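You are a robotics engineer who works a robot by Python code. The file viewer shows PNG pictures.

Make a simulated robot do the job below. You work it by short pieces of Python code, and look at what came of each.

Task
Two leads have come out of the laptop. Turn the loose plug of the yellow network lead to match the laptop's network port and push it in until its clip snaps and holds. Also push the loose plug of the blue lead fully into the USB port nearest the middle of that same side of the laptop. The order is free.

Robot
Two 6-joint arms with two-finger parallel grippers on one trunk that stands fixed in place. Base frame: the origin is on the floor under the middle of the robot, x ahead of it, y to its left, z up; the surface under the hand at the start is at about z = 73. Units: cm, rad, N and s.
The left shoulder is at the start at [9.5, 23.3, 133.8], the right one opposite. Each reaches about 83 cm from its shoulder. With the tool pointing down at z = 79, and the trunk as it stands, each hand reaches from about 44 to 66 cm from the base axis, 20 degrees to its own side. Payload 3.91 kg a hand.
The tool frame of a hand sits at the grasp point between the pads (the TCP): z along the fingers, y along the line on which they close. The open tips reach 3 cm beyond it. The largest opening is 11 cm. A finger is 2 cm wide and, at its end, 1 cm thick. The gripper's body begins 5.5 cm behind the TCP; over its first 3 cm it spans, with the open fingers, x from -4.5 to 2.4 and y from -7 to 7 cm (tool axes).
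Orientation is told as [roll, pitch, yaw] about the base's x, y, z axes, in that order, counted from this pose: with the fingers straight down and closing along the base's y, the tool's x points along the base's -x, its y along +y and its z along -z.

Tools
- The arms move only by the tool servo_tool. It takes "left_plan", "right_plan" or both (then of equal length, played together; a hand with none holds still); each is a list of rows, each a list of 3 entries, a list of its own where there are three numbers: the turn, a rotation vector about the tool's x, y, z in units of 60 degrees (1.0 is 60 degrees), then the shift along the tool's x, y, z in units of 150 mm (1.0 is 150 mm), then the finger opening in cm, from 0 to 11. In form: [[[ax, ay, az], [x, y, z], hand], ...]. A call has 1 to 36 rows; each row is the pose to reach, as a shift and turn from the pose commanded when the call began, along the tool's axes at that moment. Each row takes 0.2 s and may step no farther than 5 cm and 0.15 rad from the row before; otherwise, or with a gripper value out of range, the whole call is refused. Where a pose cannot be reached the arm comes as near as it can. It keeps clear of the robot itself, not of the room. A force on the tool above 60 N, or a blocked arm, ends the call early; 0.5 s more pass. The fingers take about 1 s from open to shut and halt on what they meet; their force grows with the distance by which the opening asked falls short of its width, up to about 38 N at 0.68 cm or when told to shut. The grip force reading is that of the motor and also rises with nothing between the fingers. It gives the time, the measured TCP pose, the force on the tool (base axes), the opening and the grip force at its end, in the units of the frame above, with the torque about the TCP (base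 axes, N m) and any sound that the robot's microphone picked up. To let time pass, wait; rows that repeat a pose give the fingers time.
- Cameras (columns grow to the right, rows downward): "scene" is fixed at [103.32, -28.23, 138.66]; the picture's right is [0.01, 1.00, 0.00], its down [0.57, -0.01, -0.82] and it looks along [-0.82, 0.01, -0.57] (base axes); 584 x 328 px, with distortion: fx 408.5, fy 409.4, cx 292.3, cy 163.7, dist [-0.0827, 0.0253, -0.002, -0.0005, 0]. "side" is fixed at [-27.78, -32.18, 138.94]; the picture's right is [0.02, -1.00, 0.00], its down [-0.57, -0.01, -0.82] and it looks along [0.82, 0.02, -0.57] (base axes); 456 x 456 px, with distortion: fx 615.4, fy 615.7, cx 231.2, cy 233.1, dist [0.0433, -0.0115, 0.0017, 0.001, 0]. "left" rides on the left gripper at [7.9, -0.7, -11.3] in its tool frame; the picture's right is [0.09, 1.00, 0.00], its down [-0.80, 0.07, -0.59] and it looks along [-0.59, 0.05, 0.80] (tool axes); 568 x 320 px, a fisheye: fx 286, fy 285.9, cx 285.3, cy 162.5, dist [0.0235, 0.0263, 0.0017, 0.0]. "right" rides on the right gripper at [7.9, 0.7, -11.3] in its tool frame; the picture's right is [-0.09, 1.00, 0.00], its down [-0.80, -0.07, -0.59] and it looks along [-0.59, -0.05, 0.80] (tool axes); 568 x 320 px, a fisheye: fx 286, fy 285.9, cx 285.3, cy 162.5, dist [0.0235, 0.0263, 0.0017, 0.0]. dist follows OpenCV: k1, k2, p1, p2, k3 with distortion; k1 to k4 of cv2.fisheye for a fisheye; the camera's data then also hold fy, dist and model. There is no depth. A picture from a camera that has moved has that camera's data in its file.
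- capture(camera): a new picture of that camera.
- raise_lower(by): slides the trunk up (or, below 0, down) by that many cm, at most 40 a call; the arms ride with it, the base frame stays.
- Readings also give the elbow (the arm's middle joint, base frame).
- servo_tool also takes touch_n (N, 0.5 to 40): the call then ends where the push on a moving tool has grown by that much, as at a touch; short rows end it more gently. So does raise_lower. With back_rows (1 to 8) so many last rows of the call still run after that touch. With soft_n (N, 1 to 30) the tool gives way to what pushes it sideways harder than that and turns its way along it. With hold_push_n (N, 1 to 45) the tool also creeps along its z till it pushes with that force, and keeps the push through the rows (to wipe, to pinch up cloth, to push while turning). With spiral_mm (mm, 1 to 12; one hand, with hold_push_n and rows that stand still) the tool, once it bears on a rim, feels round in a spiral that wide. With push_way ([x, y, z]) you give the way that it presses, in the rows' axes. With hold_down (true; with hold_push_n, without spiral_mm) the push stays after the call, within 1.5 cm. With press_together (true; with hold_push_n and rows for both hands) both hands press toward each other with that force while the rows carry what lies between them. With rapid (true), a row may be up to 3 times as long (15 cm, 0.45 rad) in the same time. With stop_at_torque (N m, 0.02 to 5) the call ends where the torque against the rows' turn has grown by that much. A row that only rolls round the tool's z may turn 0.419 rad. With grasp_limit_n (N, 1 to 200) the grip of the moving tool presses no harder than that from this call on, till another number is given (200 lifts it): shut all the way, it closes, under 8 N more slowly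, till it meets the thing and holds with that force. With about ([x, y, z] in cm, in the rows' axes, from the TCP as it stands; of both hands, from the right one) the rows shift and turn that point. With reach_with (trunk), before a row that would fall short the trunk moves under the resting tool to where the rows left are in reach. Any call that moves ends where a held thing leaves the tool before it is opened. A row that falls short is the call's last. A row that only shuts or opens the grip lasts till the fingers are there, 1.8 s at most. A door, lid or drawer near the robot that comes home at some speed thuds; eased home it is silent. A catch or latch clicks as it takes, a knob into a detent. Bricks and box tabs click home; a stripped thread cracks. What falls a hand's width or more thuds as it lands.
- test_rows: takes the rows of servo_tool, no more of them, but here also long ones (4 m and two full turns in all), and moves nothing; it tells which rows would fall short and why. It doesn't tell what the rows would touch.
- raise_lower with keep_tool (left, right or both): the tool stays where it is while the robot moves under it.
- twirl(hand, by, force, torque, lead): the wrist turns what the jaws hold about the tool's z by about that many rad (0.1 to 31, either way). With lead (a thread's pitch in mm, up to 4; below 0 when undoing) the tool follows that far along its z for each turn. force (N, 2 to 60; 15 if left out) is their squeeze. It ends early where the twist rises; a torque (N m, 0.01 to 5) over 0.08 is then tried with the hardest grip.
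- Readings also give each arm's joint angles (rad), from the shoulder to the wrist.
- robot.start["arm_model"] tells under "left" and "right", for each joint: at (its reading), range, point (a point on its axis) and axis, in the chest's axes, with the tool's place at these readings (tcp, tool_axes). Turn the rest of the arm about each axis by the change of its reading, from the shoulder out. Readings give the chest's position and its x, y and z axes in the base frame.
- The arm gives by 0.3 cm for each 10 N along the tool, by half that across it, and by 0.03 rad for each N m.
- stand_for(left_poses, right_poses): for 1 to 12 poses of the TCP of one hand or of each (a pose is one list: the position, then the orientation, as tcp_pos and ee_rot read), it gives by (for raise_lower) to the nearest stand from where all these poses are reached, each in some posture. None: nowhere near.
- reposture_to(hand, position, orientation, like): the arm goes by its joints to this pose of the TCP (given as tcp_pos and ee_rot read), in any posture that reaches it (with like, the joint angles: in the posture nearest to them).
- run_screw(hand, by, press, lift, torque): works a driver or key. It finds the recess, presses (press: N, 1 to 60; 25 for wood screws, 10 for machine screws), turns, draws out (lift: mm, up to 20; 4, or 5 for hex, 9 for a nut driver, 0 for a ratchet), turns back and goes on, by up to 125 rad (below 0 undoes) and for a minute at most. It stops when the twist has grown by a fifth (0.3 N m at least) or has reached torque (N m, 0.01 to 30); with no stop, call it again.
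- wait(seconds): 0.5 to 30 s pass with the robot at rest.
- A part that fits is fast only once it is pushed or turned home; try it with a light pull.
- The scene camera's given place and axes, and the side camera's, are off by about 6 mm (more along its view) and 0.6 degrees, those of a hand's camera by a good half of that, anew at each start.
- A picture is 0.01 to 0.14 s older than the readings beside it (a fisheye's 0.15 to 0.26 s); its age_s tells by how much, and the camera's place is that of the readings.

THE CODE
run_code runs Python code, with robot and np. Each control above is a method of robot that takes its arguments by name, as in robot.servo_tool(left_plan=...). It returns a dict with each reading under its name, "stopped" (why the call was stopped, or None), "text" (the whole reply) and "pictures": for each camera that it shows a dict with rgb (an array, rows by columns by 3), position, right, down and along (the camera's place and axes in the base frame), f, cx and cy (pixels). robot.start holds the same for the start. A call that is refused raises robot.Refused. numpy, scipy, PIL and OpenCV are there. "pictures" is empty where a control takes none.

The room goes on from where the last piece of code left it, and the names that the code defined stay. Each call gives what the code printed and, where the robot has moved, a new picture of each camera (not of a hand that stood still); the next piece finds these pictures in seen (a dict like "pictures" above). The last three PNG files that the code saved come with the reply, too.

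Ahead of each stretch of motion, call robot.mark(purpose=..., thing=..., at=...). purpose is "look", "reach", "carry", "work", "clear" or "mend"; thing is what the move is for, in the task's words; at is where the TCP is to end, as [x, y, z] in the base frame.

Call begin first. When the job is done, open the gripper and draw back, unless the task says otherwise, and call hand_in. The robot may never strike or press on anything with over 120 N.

Request:
begin()

```text
The code runs in /workdir/runs/start0.
t: 0.0
left_tcp_pos: [60.4, -5.33, 106.67]
left_ee_rot: [0.002, 0.003, 0.0]
left_force: [0.1, 0.5, 1.0]
left_moment: [-0.01, 0.01, -0.01]
left_gripper_width: 11.02
left_grip_force: 0.1
left_joint angles: [1.04, -0.34, 0.0, 0.981, -0.073, -1.97, 0.473]
left_elbow: [35.7, 7.58, 116.28]
right_tcp_pos: [41.6, -44.66, 99.66]
right_ee_rot: [0.001, 0.003, -0.001]
right_force: [-0.4, -0.3, 0.5]
right_moment: [0.01, 0.0, 0.03]
right_gripper_width: 11.04
right_grip_force: 0.1
right_joint angles: [0.126, 0.88, 0.0, 1.873, 0.932, -1.876, 0.274]
right_elbow: [14.01, -50.31, 111.24]
trunk travel left (down, up): [-82.5, 11.5]
chest position: [0.41, -0.28, 132.94]
chest axes: [[1.0, 0.0, -0.004], [0.0, 1.0, 0.0025], [0.004, -0.0025, 1.0]]
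at 0 s; pictures: scene, right, left, side
```

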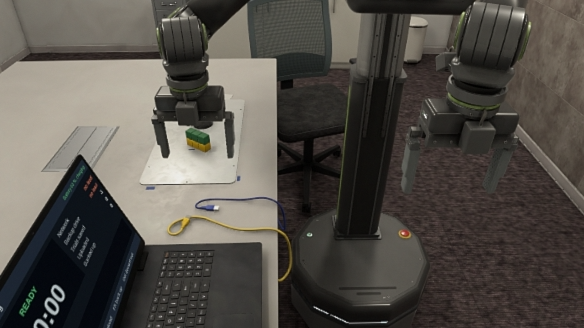

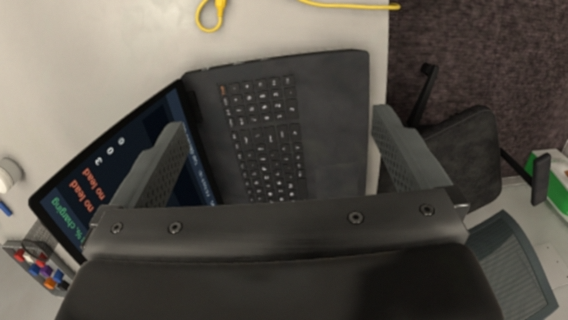

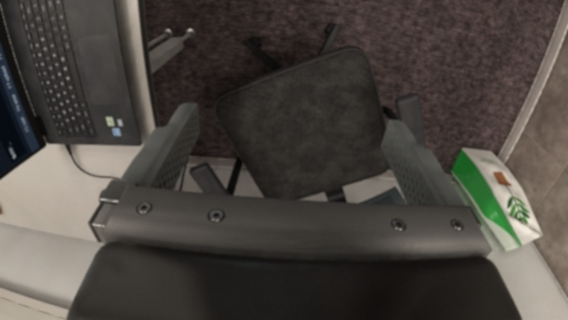

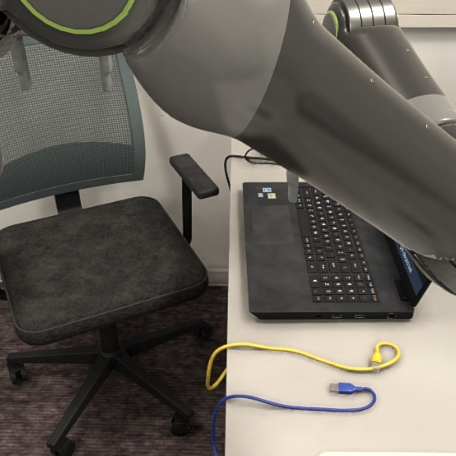

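```python
import cv2, os
from PIL import Image
print(os.getcwd())
S=robot.start
print(S.keys())
for k,v in S['pictures'].items():
    print(k,{a:(b if a!='rgb' else b.shape) for a,b in v.items()})
print(S['arm_model'])
def crop(p,box,s,name):
    im=Image.fromarray(p['rgb'] if isinstance(p,dict) else p).crop(box)
    im=im.resize((im.width*s,im.height*s),Image.BICUBIC); im.save(name); return im
crop(S['pictures']['side'],(196,270,456,456),5,'a.png')
crop(S['pictures']['scene'],(110,170,330,328),6,'b.png')
crop(S['pictures']['right'],(150,0,420,140),5,'c.png')
```

```text
/workdir/runs/start0
dict_keys(['stopped', 'text', 't', 'left_tcp_pos', 'left_ee_rot', 'left_force', 'left_moment', 'left_gripper_width', 'left_grip_force', 'left_joint angles', 'left_elbow', 'right_tcp_pos', 'right_ee_rot', 'right_force', 'right_moment', 'right_gripper_width', 'right_grip_force', 'right_joint angles', 'right_elbow', 'trunk travel left (down, up)', 'chest position', 'chest axes', 'pictures', 'arm_model'])
scene {'position': array([103.32, -28.23, 138.66]), 'right': array([0.0115, 0.9999, 0.    ]), 'down': array([ 0.5673, -0.0065, -0.8235]), 'along': array([-0.8234,  0.0094, -0.5674]), 'f': 408.5, 'cx': 292.3, 'cy': 163.7, 'fy': 409.4, 'dist': array([-0.0827,  0.0253, -0.002 , -0.0005,  0.    ]), 'model': 'radial', 'age_s': 0.052, 'rgb': (328, 584, 3)}
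right {'position': array([ 33.83, -43.97, 110.78]), 'right': array([8.640e-02, 9.963e-01, 7.000e-04]), 'down': array([ 0.8017, -0.07  ,  0.5936]), 'along': array([ 0.5915, -0.0507, -0.8048]), 'f': 286.0, 'cx': 285.3, 'cy': 162.5, 'fy': 285.9, 'dist': array([0.0235, 0.0263, 0.0017, 0.    ]), 'model': 'fisheye', 'age_s': 0.191, 'rgb': (320, 568, 3)}
left {'position': array([ 52.51,  -5.95, 118.1 ]), 'right': array([-0.0888,  0.9961,  0.0014]), 'down': array([0.8021, 0.0707, 0.593 ]), 'along': array([ 0.5906,  0.0537, -0.8052]), 'f': 286.0, 'cx': 285.3, 'cy': 162.5, 'fy': 285.9, 'dist': array([0.0235, 0.0263, 0.0017, 0.    ]), 'model': 'fisheye', 'age_s': 0.232, 'rgb': (320, 568, 3)}
side {'position': array([-27.78, -32.18, 138.94]), 'right': array([ 0.0221, -0.9998,  0.    ]), 'down': array([-0.5684, -0.0126, -0.8227]), 'along': array([ 0.8225,  0.0182, -0.5685]), 'f': 615.4, 'cx': 231.2, 'cy': 233.1, 'fy': 615.7, 'dist': array([ 0.0433, -0.0115,  0.0017,  0.001 ,  0.    ]), 'model': 'radial', 'age_s': 0.05, 'rgb': (456, 456, 3)}
{'left': {'at': [1.03987, -0.33982, 0.0, 0.98157, -0.07313, -1.97013, 0.47316], 'range': [[-1.15192, 2.96706], [-0.40143, 2.56563], [0.0, 0.0], [0.03491, 2.51327], [-2.86234, 2.86234], [-2.00713, 2.00713], [-3.00197, 3.00197]], 'point': [[7.47, 16.84, 0.01], [8.96, 23.63, 0.82], [16.51, 19.05, -4.86], [35.13, 7.94, -16.45], [43.35, 3.57, -14.6], [59.47, -4.67, -6.8], [59.51, -4.7, -12.3]], 'axis': [[0.001, -0.9695, -0.2449], [0.5029, -0.2112, 0.8381], [0.0, 0.0, 0.0], [-0.4799, -0.8747, 0.0675], [-0.8176, 0.418, -0.3959], [-0.4554, -0.8903, 0.0004], [-0.0067, 0.0039, 1.0]], 'slides': [False, False, False, False, False, False, False], 'tcp': [59.6, -4.75, -25.8], 'tool_axes': [[-1.0, -0.0004, -0.0067], [-0.0004, 1.0, -0.0039], [0.0067, -0.0039, -1.0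]]}, 'right': {'at': [0.12549, 0.88017, 0.0, 1.87291, 0.93218, -1.8771, 0.27349], 'range': [[-1.15192, 2.96706], [-0.40143, 2.56563], [0.0, 0.0], [0.03491, 2.51327], [-2.86234, 2.86234], [-2.00713, 2.00713], [-3.00197, 3.00197]], 'point': [[7.47, -16.16, 0.09], [7.69, -23.16, 0.12], [8.77, -31.25, -6.48], [13.3, -50.08, -21.63], [22.58, -49.12, -19.91], [40.65, -44.01, -13.86], [40.68, -44.04, -19.36]], 'axis': [[-0.001, -0.9683, 0.2499], [-0.9916, -0.0313, -0.1252], [0.0, 0.0, 0.0], [-0.0768, -0.6362, 0.7677], [0.9159, 0.2592, 0.3065], [0.2706, -0.9627, 0.0057], [0.0066, -0.004, -1.0]], 'slides': [False, False, False, False, False, False, False], 'tcp': [40.77, -44.09, -32.86], 'tool_axes': [[-1.0, -0.0005, -0.0066], [-0.0005, 1.0, -0.004], [0.0066, -0.004, -1.0]]}}
at 0 s; pictures: a.png, b.png, c.png
```

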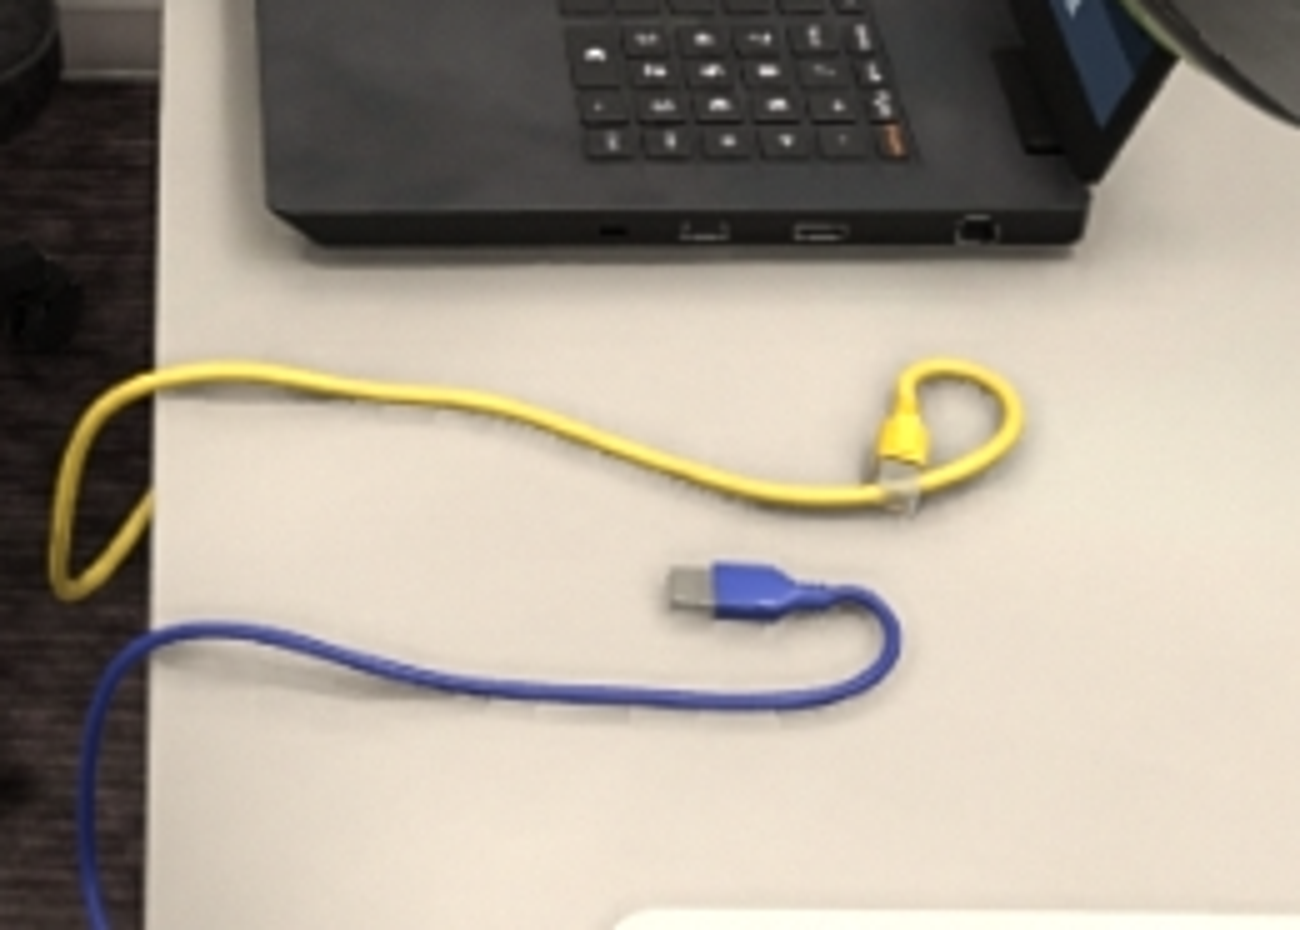

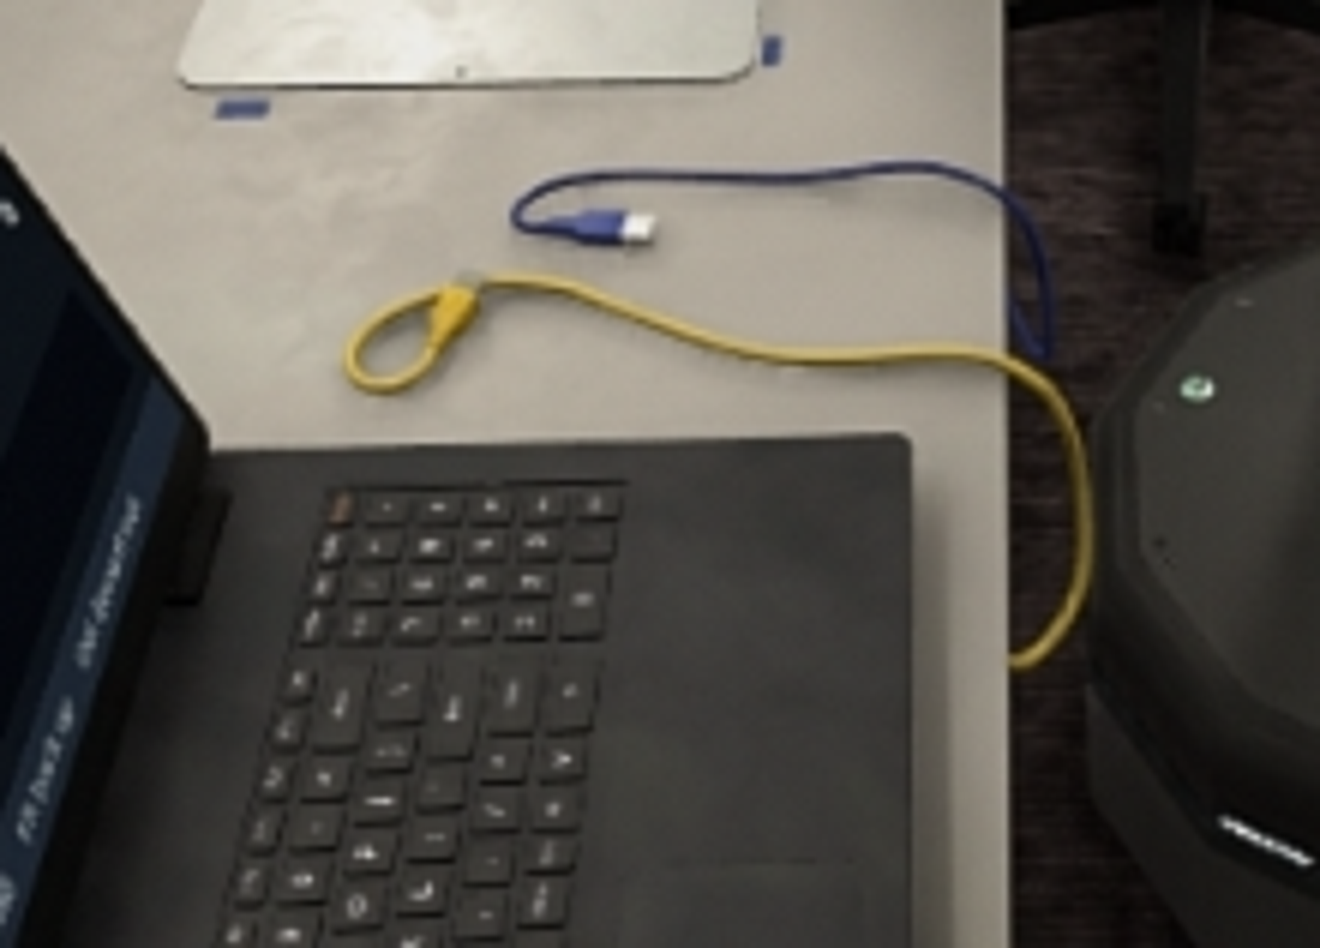

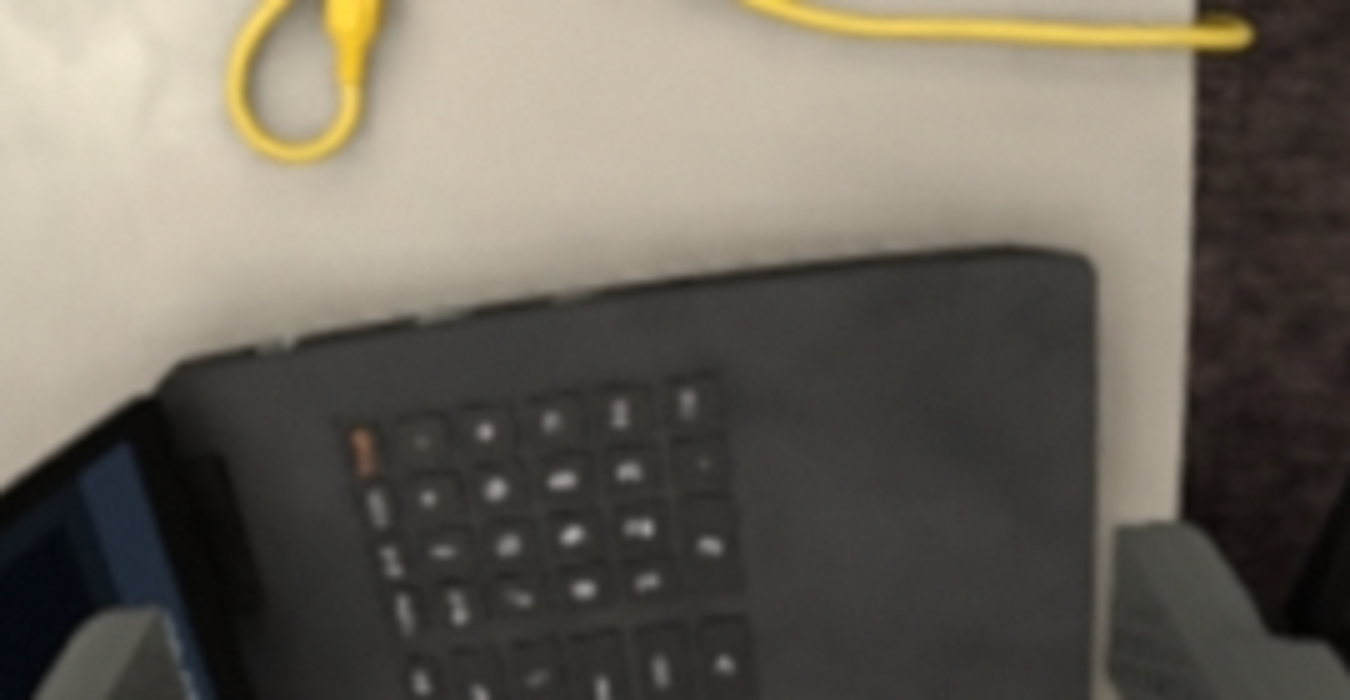

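```python
from scipy.spatial.transform import Rotation as Rot
np.set_printoptions(precision=3,suppress=True,linewidth=150)
def K(p): return np.array([[p['f'],0,p['cx']],[0,p.get('fy',p['f']),p['cy']],[0,0,1.]])
def Rc(p):
    M=np.array([p['right'],p['down'],p['along']],float)
    u,_,vt=np.linalg.svd(M); return u@vt
def ray(p,uv):
    a=np.array(uv,float).reshape(1,1,2)
    if p['model']=='fisheye': n=cv2.fisheye.undistortPoints(a,K(p),np.array(p['dist'],float))
    else: n=cv2.undistortPoints(a,K(p),np.array(p['dist'],float))
    d=Rc(p).T@np.array([*n.ravel(),1.]); return np.array(p['position'],float),d/np.linalg.norm(d)
def proj(p,X):
    X=np.atleast_2d(np.array(X,float)); c=(X-p['position'])@Rc(p).T
    if p['model']=='fisheye': uv,_=cv2.fisheye.projectPoints(c.reshape(-1,1,3),np.zeros(3),np.zeros(3),K(p),np.array(p['dist'],float))
    else: uv,_=cv2.projectPoints(c,np.zeros(3),np.zeros(3),K(p),np.array(p['dist'],float))
    return uv.reshape(-1,2)
def onz(p,uv,z):
    o,d=ray(p,uv); return o+d*(z-o[2])/d[2]
def onplane(p,uv,p0,n):
    o,d=ray(p,uv); return o+d*np.dot(np.array(p0)-o,n)/np.dot(d,n)
def tri(*obs):
    A=np.zeros((3,3));b=np.zeros(3);rs=[]
    for p,uv in obs:
        o,d=ray(p,uv);M=np.eye(3)-np.outer(d,d);A+=M;b+=M@o;rs.append((o,M))
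    X=np.linalg.solve(A,b); return X,[round(float(np.linalg.norm(M@(X-o))),2) for o,M in rs]
P0=S['pictures']
def cu(x,y,box,s): return (box[0]+(x+.5)/s-.5, box[1]+(y+.5)/s-.5)
sd=lambda x,y:(P0['side'],cu(x,y,(196,270),5))
sc=lambda x,y:(P0['scene'],cu(x,y,(110,170),6))
rh=lambda x,y:(P0['right'],cu(x,y,(150,0),5))
print('usb tip',tri(sd(670,588),sc(655,228)))
print('usb body front',tri(sd(714,588),sc(622,226)))
print('usb tail',tri(sd(830,596),sc(540,228)))
print('yel boot front',tri(sd(903,460),sc(460,288)))
print('yel tail',tri(sd(908,390),sc(435,345),rh(350,85)))
print('orange key',tri(sd(893,141),sc(340,507),rh(363,452)))
print('front corner top',tri(sd(270,208),sc(908,436),rh(1090,262)))
print('key',tri(sd(610,142),sc(597,503),rh(688,404)))
for n,uv in dict(usb1=(705,232),usb2=(820,233),net=(977,230),small=(613,231),top_l=(275,208),top_r=(1085,208),bot_l=(325,246),bot_r=(1075,246)).items():
    print(n,[onz(*sd(*uv),z) for z in (73,74,75)])
print(tri(sd(977,218),rh(278,345)),tri(sd(820,226),rh(440,317)),tri(sd(705,226),rh(575,297)))
```

```text
usb tip (array([ 29.052, -44.532,  74.843]), [0.41, 0.41])
usb body front (array([ 29.04 , -45.769,  74.922]), [0.49, 0.49])
usb tail (array([ 29.03 , -48.969,  74.776]), [0.59, 0.59])
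yel boot front (array([ 33.31 , -51.394,  75.468]), [0.42, 0.42])
yel tail (array([ 36.815, -52.   ,  75.32 ]), [0.62, 0.45, 0.67])
orange key (array([ 46.057, -53.016,  76.737]), [0.62, 0.36, 0.54])
front corner top (array([ 42.601, -34.038,  76.411]), [0.73, 0.42, 0.76])
key (array([ 45.737, -44.417,  76.635]), [0.63, 0.29, 0.59])
usb1 [array([ 45.065, -47.157,  73.   ]), array([ 43.96, -46.93,  74.  ]), array([ 42.856, -46.703,  75.   ])]
usb2 [array([ 45.115, -50.757,  73.   ]), array([ 44.009, -50.475,  74.   ]), array([ 42.904, -50.193,  75.   ])]
net [array([ 45.389, -55.696,  73.   ]), array([ 44.279, -55.339,  74.   ]), array([ 43.17 , -54.982,  75.   ])]
small [array([ 45.037, -44.272,  73.   ]), array([ 43.932, -44.089,  74.   ]), array([ 42.828, -43.906,  75.   ])]
top_l [array([ 45.852, -33.637,  73.   ]), array([ 44.736, -33.615,  74.   ]), array([ 43.619, -33.593,  75.   ])]
top_r [array([ 46.516, -59.299,  73.   ]), array([ 45.389, -58.887,  74.   ]), array([ 44.263, -58.476,  75.   ])]
bot_l [array([ 44.123, -35.196,  73.   ]), array([ 43.033, -35.15 ,  74.   ]), array([ 41.942, -35.104,  75.   ])]
bot_r [array([ 44.737, -58.597,  73.   ]), array([ 43.637, -58.197,  74.   ]), array([ 42.537, -57.796,  75.   ])]
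(array([ 44.025, -55.312,  74.753]), [0.13, 0.13]) (array([ 43.977, -50.757,  74.34 ]), [0.32, 0.32]) (array([ 43.865, -47.196,  74.307]), [0.3, 0.3])
at 0 s; pictures: none, as the robot has not moved
```

```python
def zoom(p,box,s,name,gamma=1.0,gain=1.0,interp=Image.LANCZOS):
    a=(p['rgb'] if isinstance(p,dict) else p).astype(float)/255
    a=np.clip(gain*a**gamma,0,1)
    im=Image.fromarray((a*255).astype(np.uint8)).crop(box)
    im=im.resize((im.width*s,im.height*s),interp); im.save(name); return im
ims=[robot.capture(camera='side')['pictures']['side']['rgb'].astype(float) for _ in range(4)]
print([np.abs(ims[0]-i).mean() for i in ims])
m=np.mean(ims,0)
zoom(m,(310,305,405,327),14,'a.png',0.6,1.3)
zoom(m,(322,335,408,402),14,'b.png',1.3,1.0)
zoom(P0['scene'],(160,192,230,240),16,'c.png',1.0,1.1)
```

```text
[np.float64(0.0), np.float64(0.9053570970555043), np.float64(0.9053891582025239), np.float64(0.9054741202421258)]
at 0 s; pictures: a.png, b.png, c.png
```

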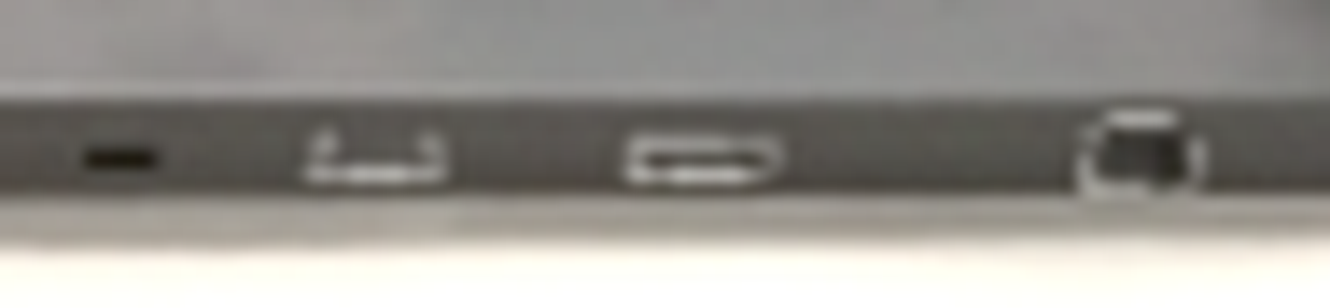

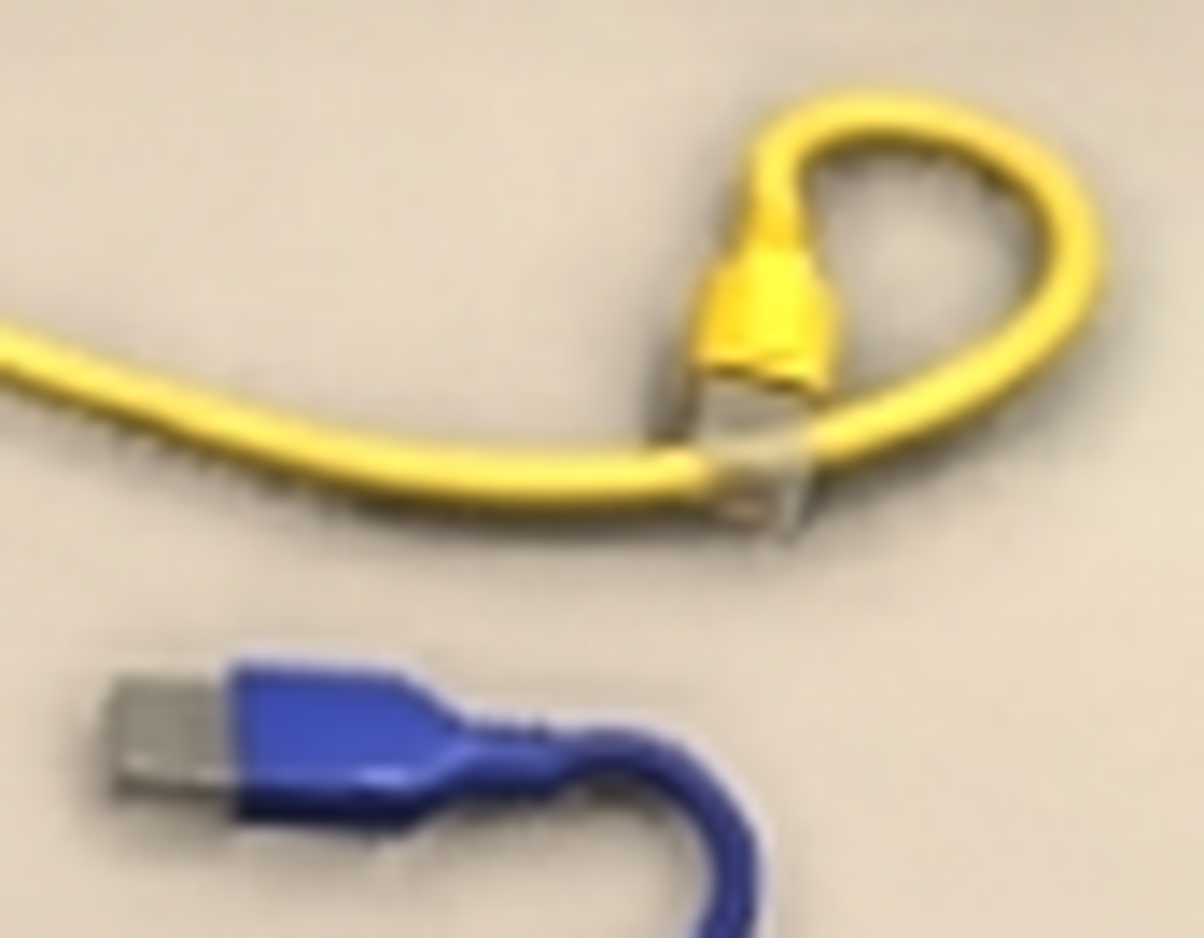

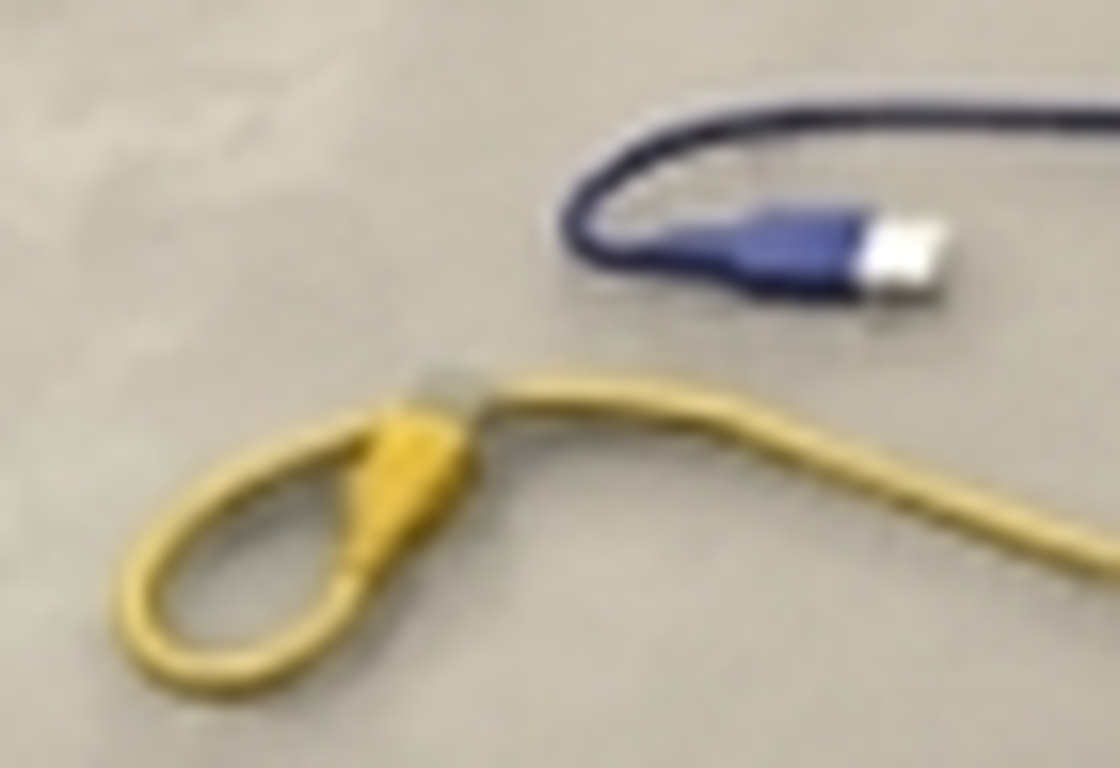

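```python
R0=np.diag([-1.,1,-1])
def Rrpy(r): return Rot.from_euler('xyz',r).as_matrix()@R0
def Ryt(yaw,tilt=0,roll=0): return Rrpy(np.radians([roll,-tilt,yaw]))
def rpy(R): return Rot.from_matrix(R@R0.T).as_euler('xyz')
last=S
def pose(r=None,h='right'):
    r=r or last
    return np.array(r[h+'_tcp_pos'],float),Rrpy(r[h+'_ee_rot'])
def rows_from(poses,p0,Ra):
    out=[]
    for p,R,g in poses:
        out.append([list(map(float,Rot.from_matrix(Ra.T@R).as_rotvec()/(np.pi/3))),list(map(float,Ra.T@(np.array(p)-p0)/15)),float(g)])
    return out
def line(p0,Ra,g0,p1,Rb,g1,n,ease=True):
    rv=Rot.from_matrix(Ra.T@Rb).as_rotvec();out=[]
    for i in range(1,n+1):
        t=i/n; s=(0.5*t+0.5*t*t*(3-2*t)) if ease else t
        out.append((p0+(np.array(p1)-p0)*s,Ra@Rot.from_rotvec(rv*s).as_matrix(),g0+(g1-g0)*s))
    return out
def show(r,h='right'):
    print('t',r['t'],'stopped',r['stopped'],'pos',r[h+'_tcp_pos'],'rpy',np.degrees(r[h+'_ee_rot']).round(1),'F',r[h+'_force'],'M',r[h+'_moment'],'w',r[h+'_gripper_width'],'gf',r[h+'_grip_force'],'q',r[h+'_joint angles'])
for uv in [(145,245),(78,154),(112,200)]: print(onplane(P0['scene'],uv,[43.3,0,0],[1,0,0]))
for uv in [(414,306),(431,281)]: print(onplane(P0['side'],uv,[43.7,0,0],[1,0,0]))
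for uv in [(181,80),(28,200),(100,133)]: print(onplane(P0['right'],uv,[43.7,0,0],[1,0,0]))
p,R=pose()
for nm,tp,tR in [('blue',[29,-46.5,76.2],Ryt(90,0)),('blue10',[29,-47,76.2],Ryt(90,10)),('yel+',[35,-51.5,76.4],Ryt(179,20)),('yel-',[35,-51.5,76.4],Ryt(-179,20)),('net',[41,-55.3,76.4],Ryt(0,15))]:
    rr=robot.test_rows(right_plan=rows_from(line(p,R,4,tp,tR,4,30,False),p,R)); print(nm,rr['text'])
zoom(P0['scene'],(130,40,260,170),8,'a.png',0.7,1.1)
zoom(P0['scene'],(390,50,540,200),7,'b.png',0.7,1.1)
zoom(P0['right'],(0,0,568,320),2,'c.png',0.7,1.1)
```

```text
[ 43.3   -58.319  76.925]
[ 43.3   -65.691  99.648]
[ 43.3   -62.181  89.086]
[ 43.7   -58.309  76.548]
[ 43.7   -59.969  81.447]
[ 43.7   -57.292  79.295]
[ 43.7   -63.659  99.739]
[ 43.7   -61.916  90.763]
blue every row is in reach
blue10 every row is in reach
yel+ right hand would fall short: row 27, 28, 29, 30 (row 27: joint 6 at its end (1 is at the shoulder); short by 0.4 cm and 0.035 rad; another posture of the arm reaches the last pose; with reach_with the robot looks for a place from which the rows are in reach)
yel- every row is in reach
net every row is in reach
at 0 s; pictures: scene, side, a.png, b.png, c.png
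```

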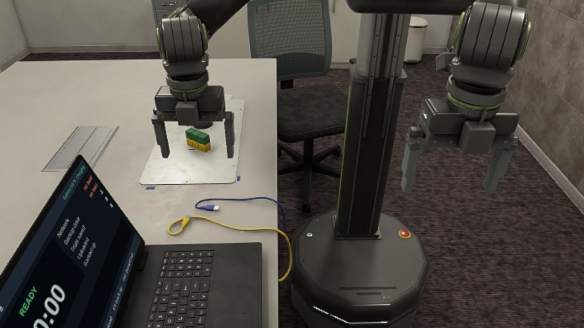

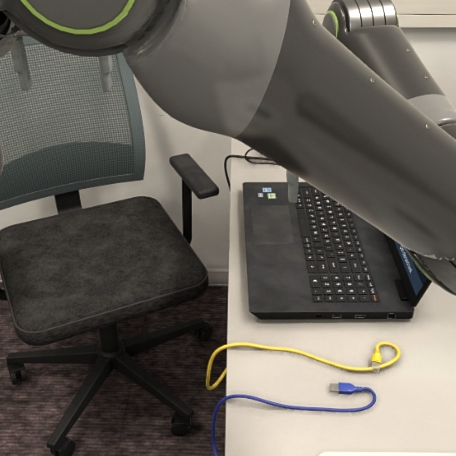

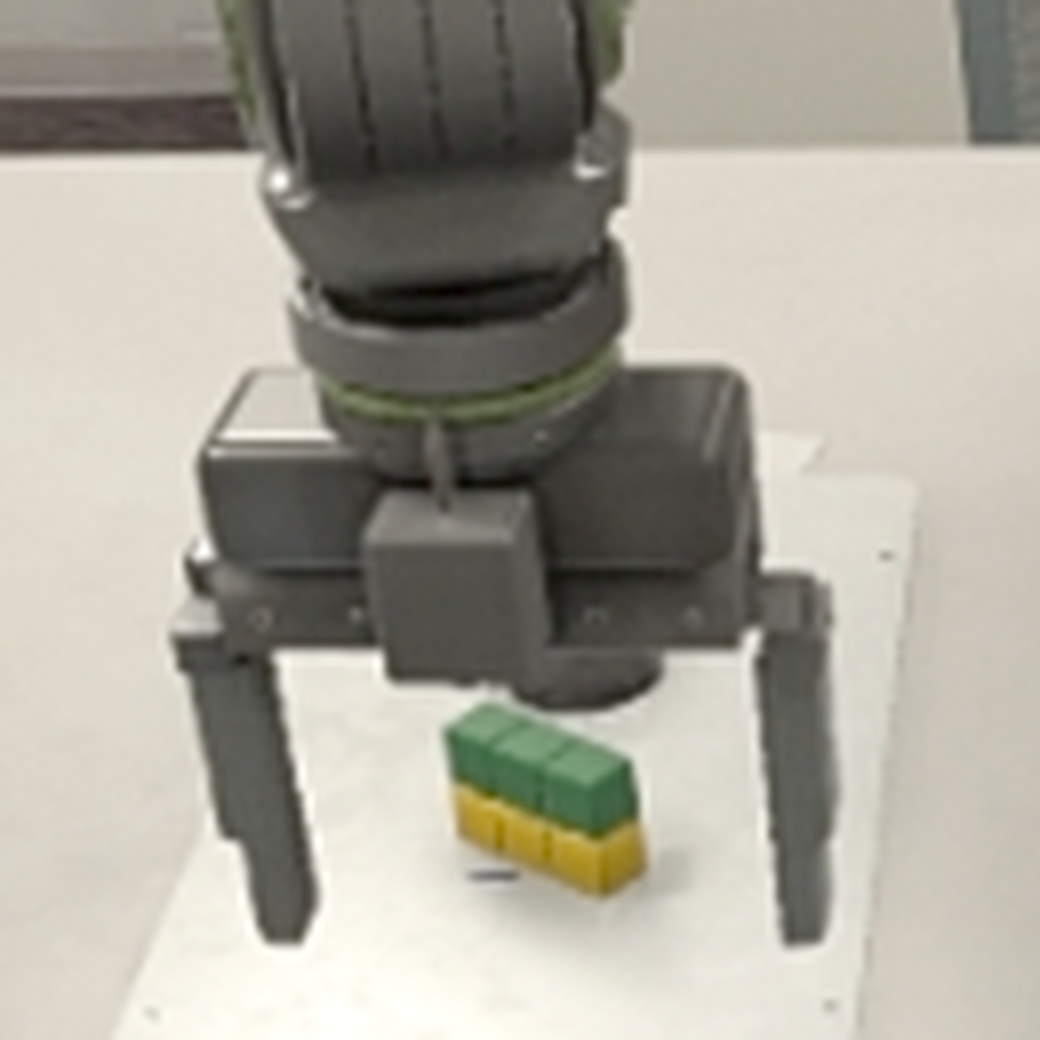

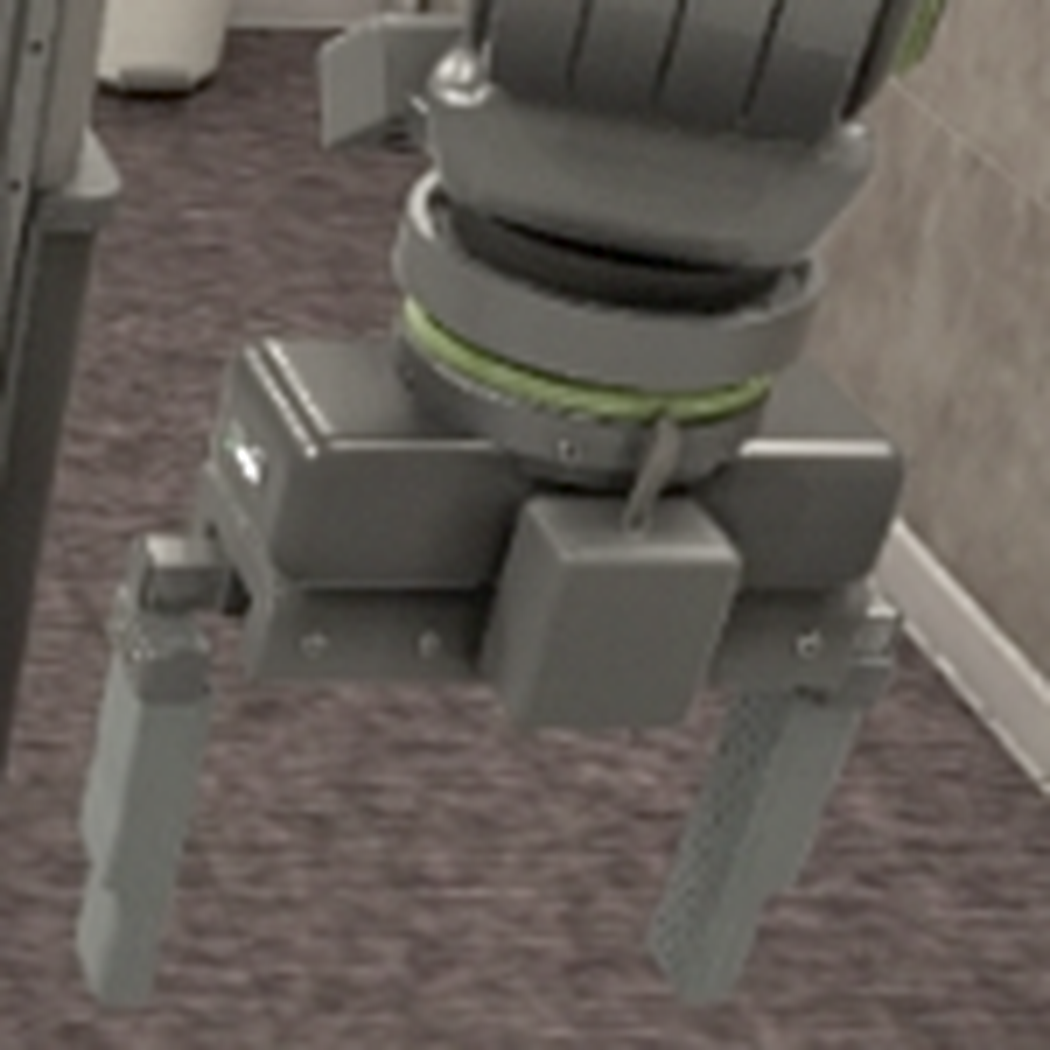

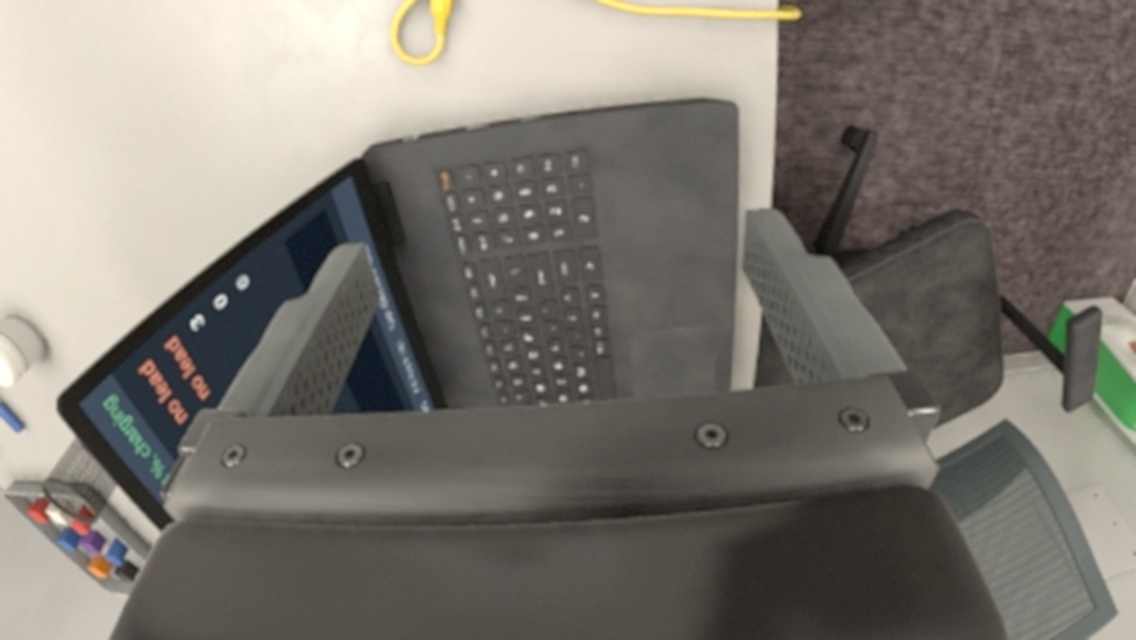

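```python
views=[('start',S,P0)]
def go(poses,h='right',**kw):
    global last
    p,R=pose(last,h)
    r=robot.servo_tool(**{h+'_plan':rows_from(poses,p,R)},**kw); last=r; show(r,h); return r
def snap(name,cams=('right','scene','side')):
    P={c:robot.capture(camera=c)['pictures'][c] for c in cams}
    views.append((name,last,P)); return P
p,R=pose()
robot.mark(purpose='reach',thing='loose plug of the blue lead',at=[29.3,-46.8,81.5])
r=go(line(p,R,11,[33.5,-46.2,86.5],Ryt(45,0),5.5,8))
P1=snap('mid')
zoom(P1['right'],(0,0,568,320),2,'a.png',0.8,1.0)
```

```text
t 2.1 stopped None pos [33.55, -46.06, 86.43] rpy [-0.3  0.1 45. ] F [0.7, -0.8, -0.1] M [-0.03, 0.02, 0.0] w 5.48 gf 0.0 q [-0.18, 0.75, 0.0, 1.787, 0.735, -1.552, -0.682]
at 2 s; pictures: scene, right, side, a.png
```

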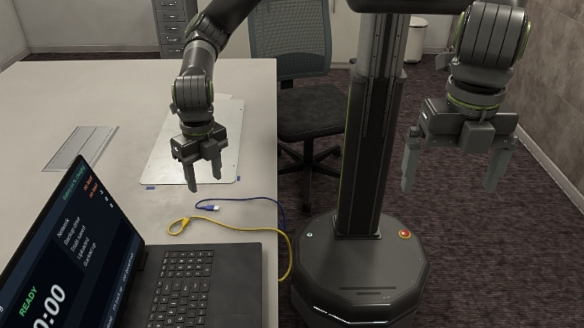

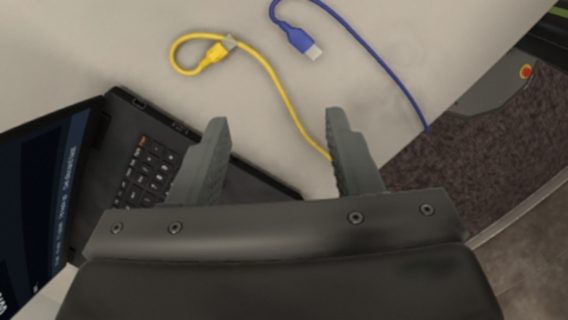

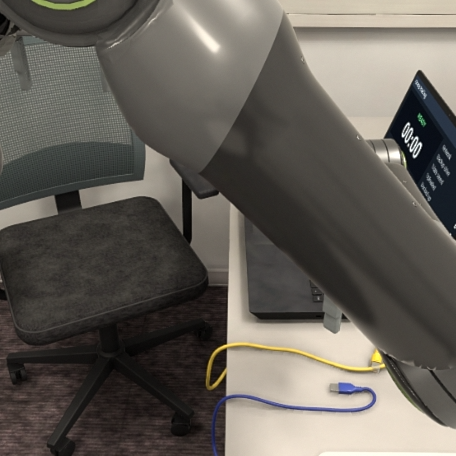

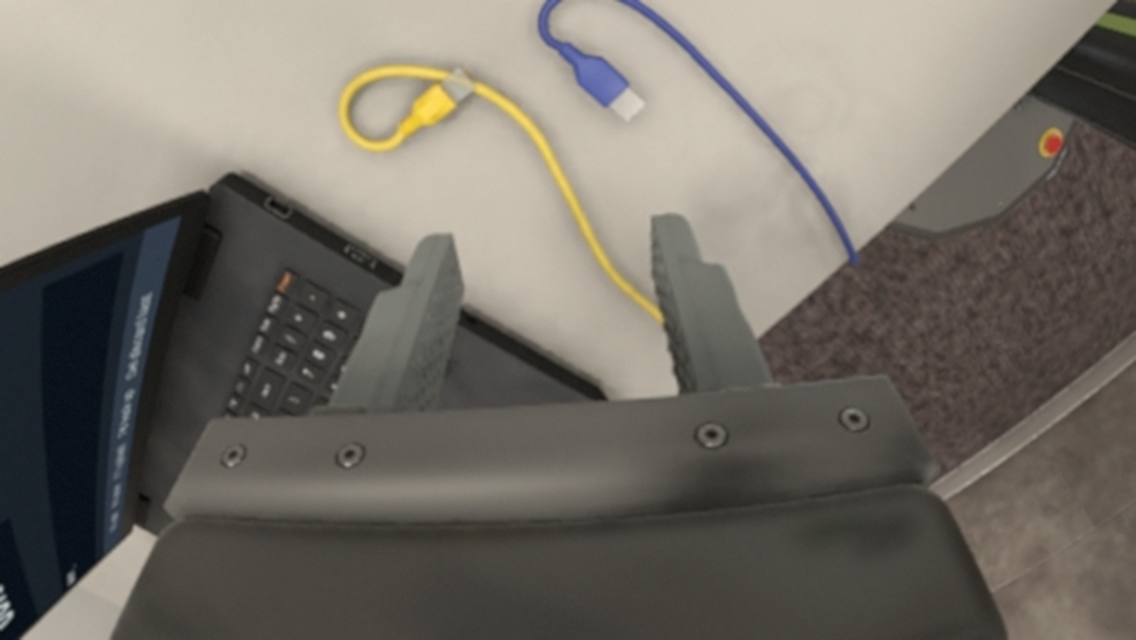

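```python
def avg(cam,n=4):
    ps=[robot.capture(camera=cam)['pictures'][cam] for _ in range(n)]
    q=dict(ps[-1]); q['rgb']=np.mean([x['rgb'].astype(float) for x in ps],0); return q
P1['right']=avg('right')
print({k:v for k,v in P1['right'].items() if k!='rgb'})
zoom(P1['right'],(165,20,255,85),14,'a.png',1.2,1.15)
zoom(P1['right'],(260,0,335,70),14,'b.png',1.0,1.15)
zoom(P1['right'],(100,80,210,160),12,'c.png',0.6,1.3)
```

```text
{'position': array([ 27.54, -51.19,  97.66]), 'right': array([-0.642,  0.766, -0.002]), 'down': array([0.616, 0.518, 0.593]), 'along': array([ 0.456,  0.38 , -0.805]), 'f': 286.0, 'cx': 285.3, 'cy': 162.5, 'fy': 285.9, 'dist': array([0.024, 0.026, 0.002, 0.   ]), 'model': 'fisheye', 'age_s': 0.197}
at 2 s; pictures: a.png, b.png, c.png
```

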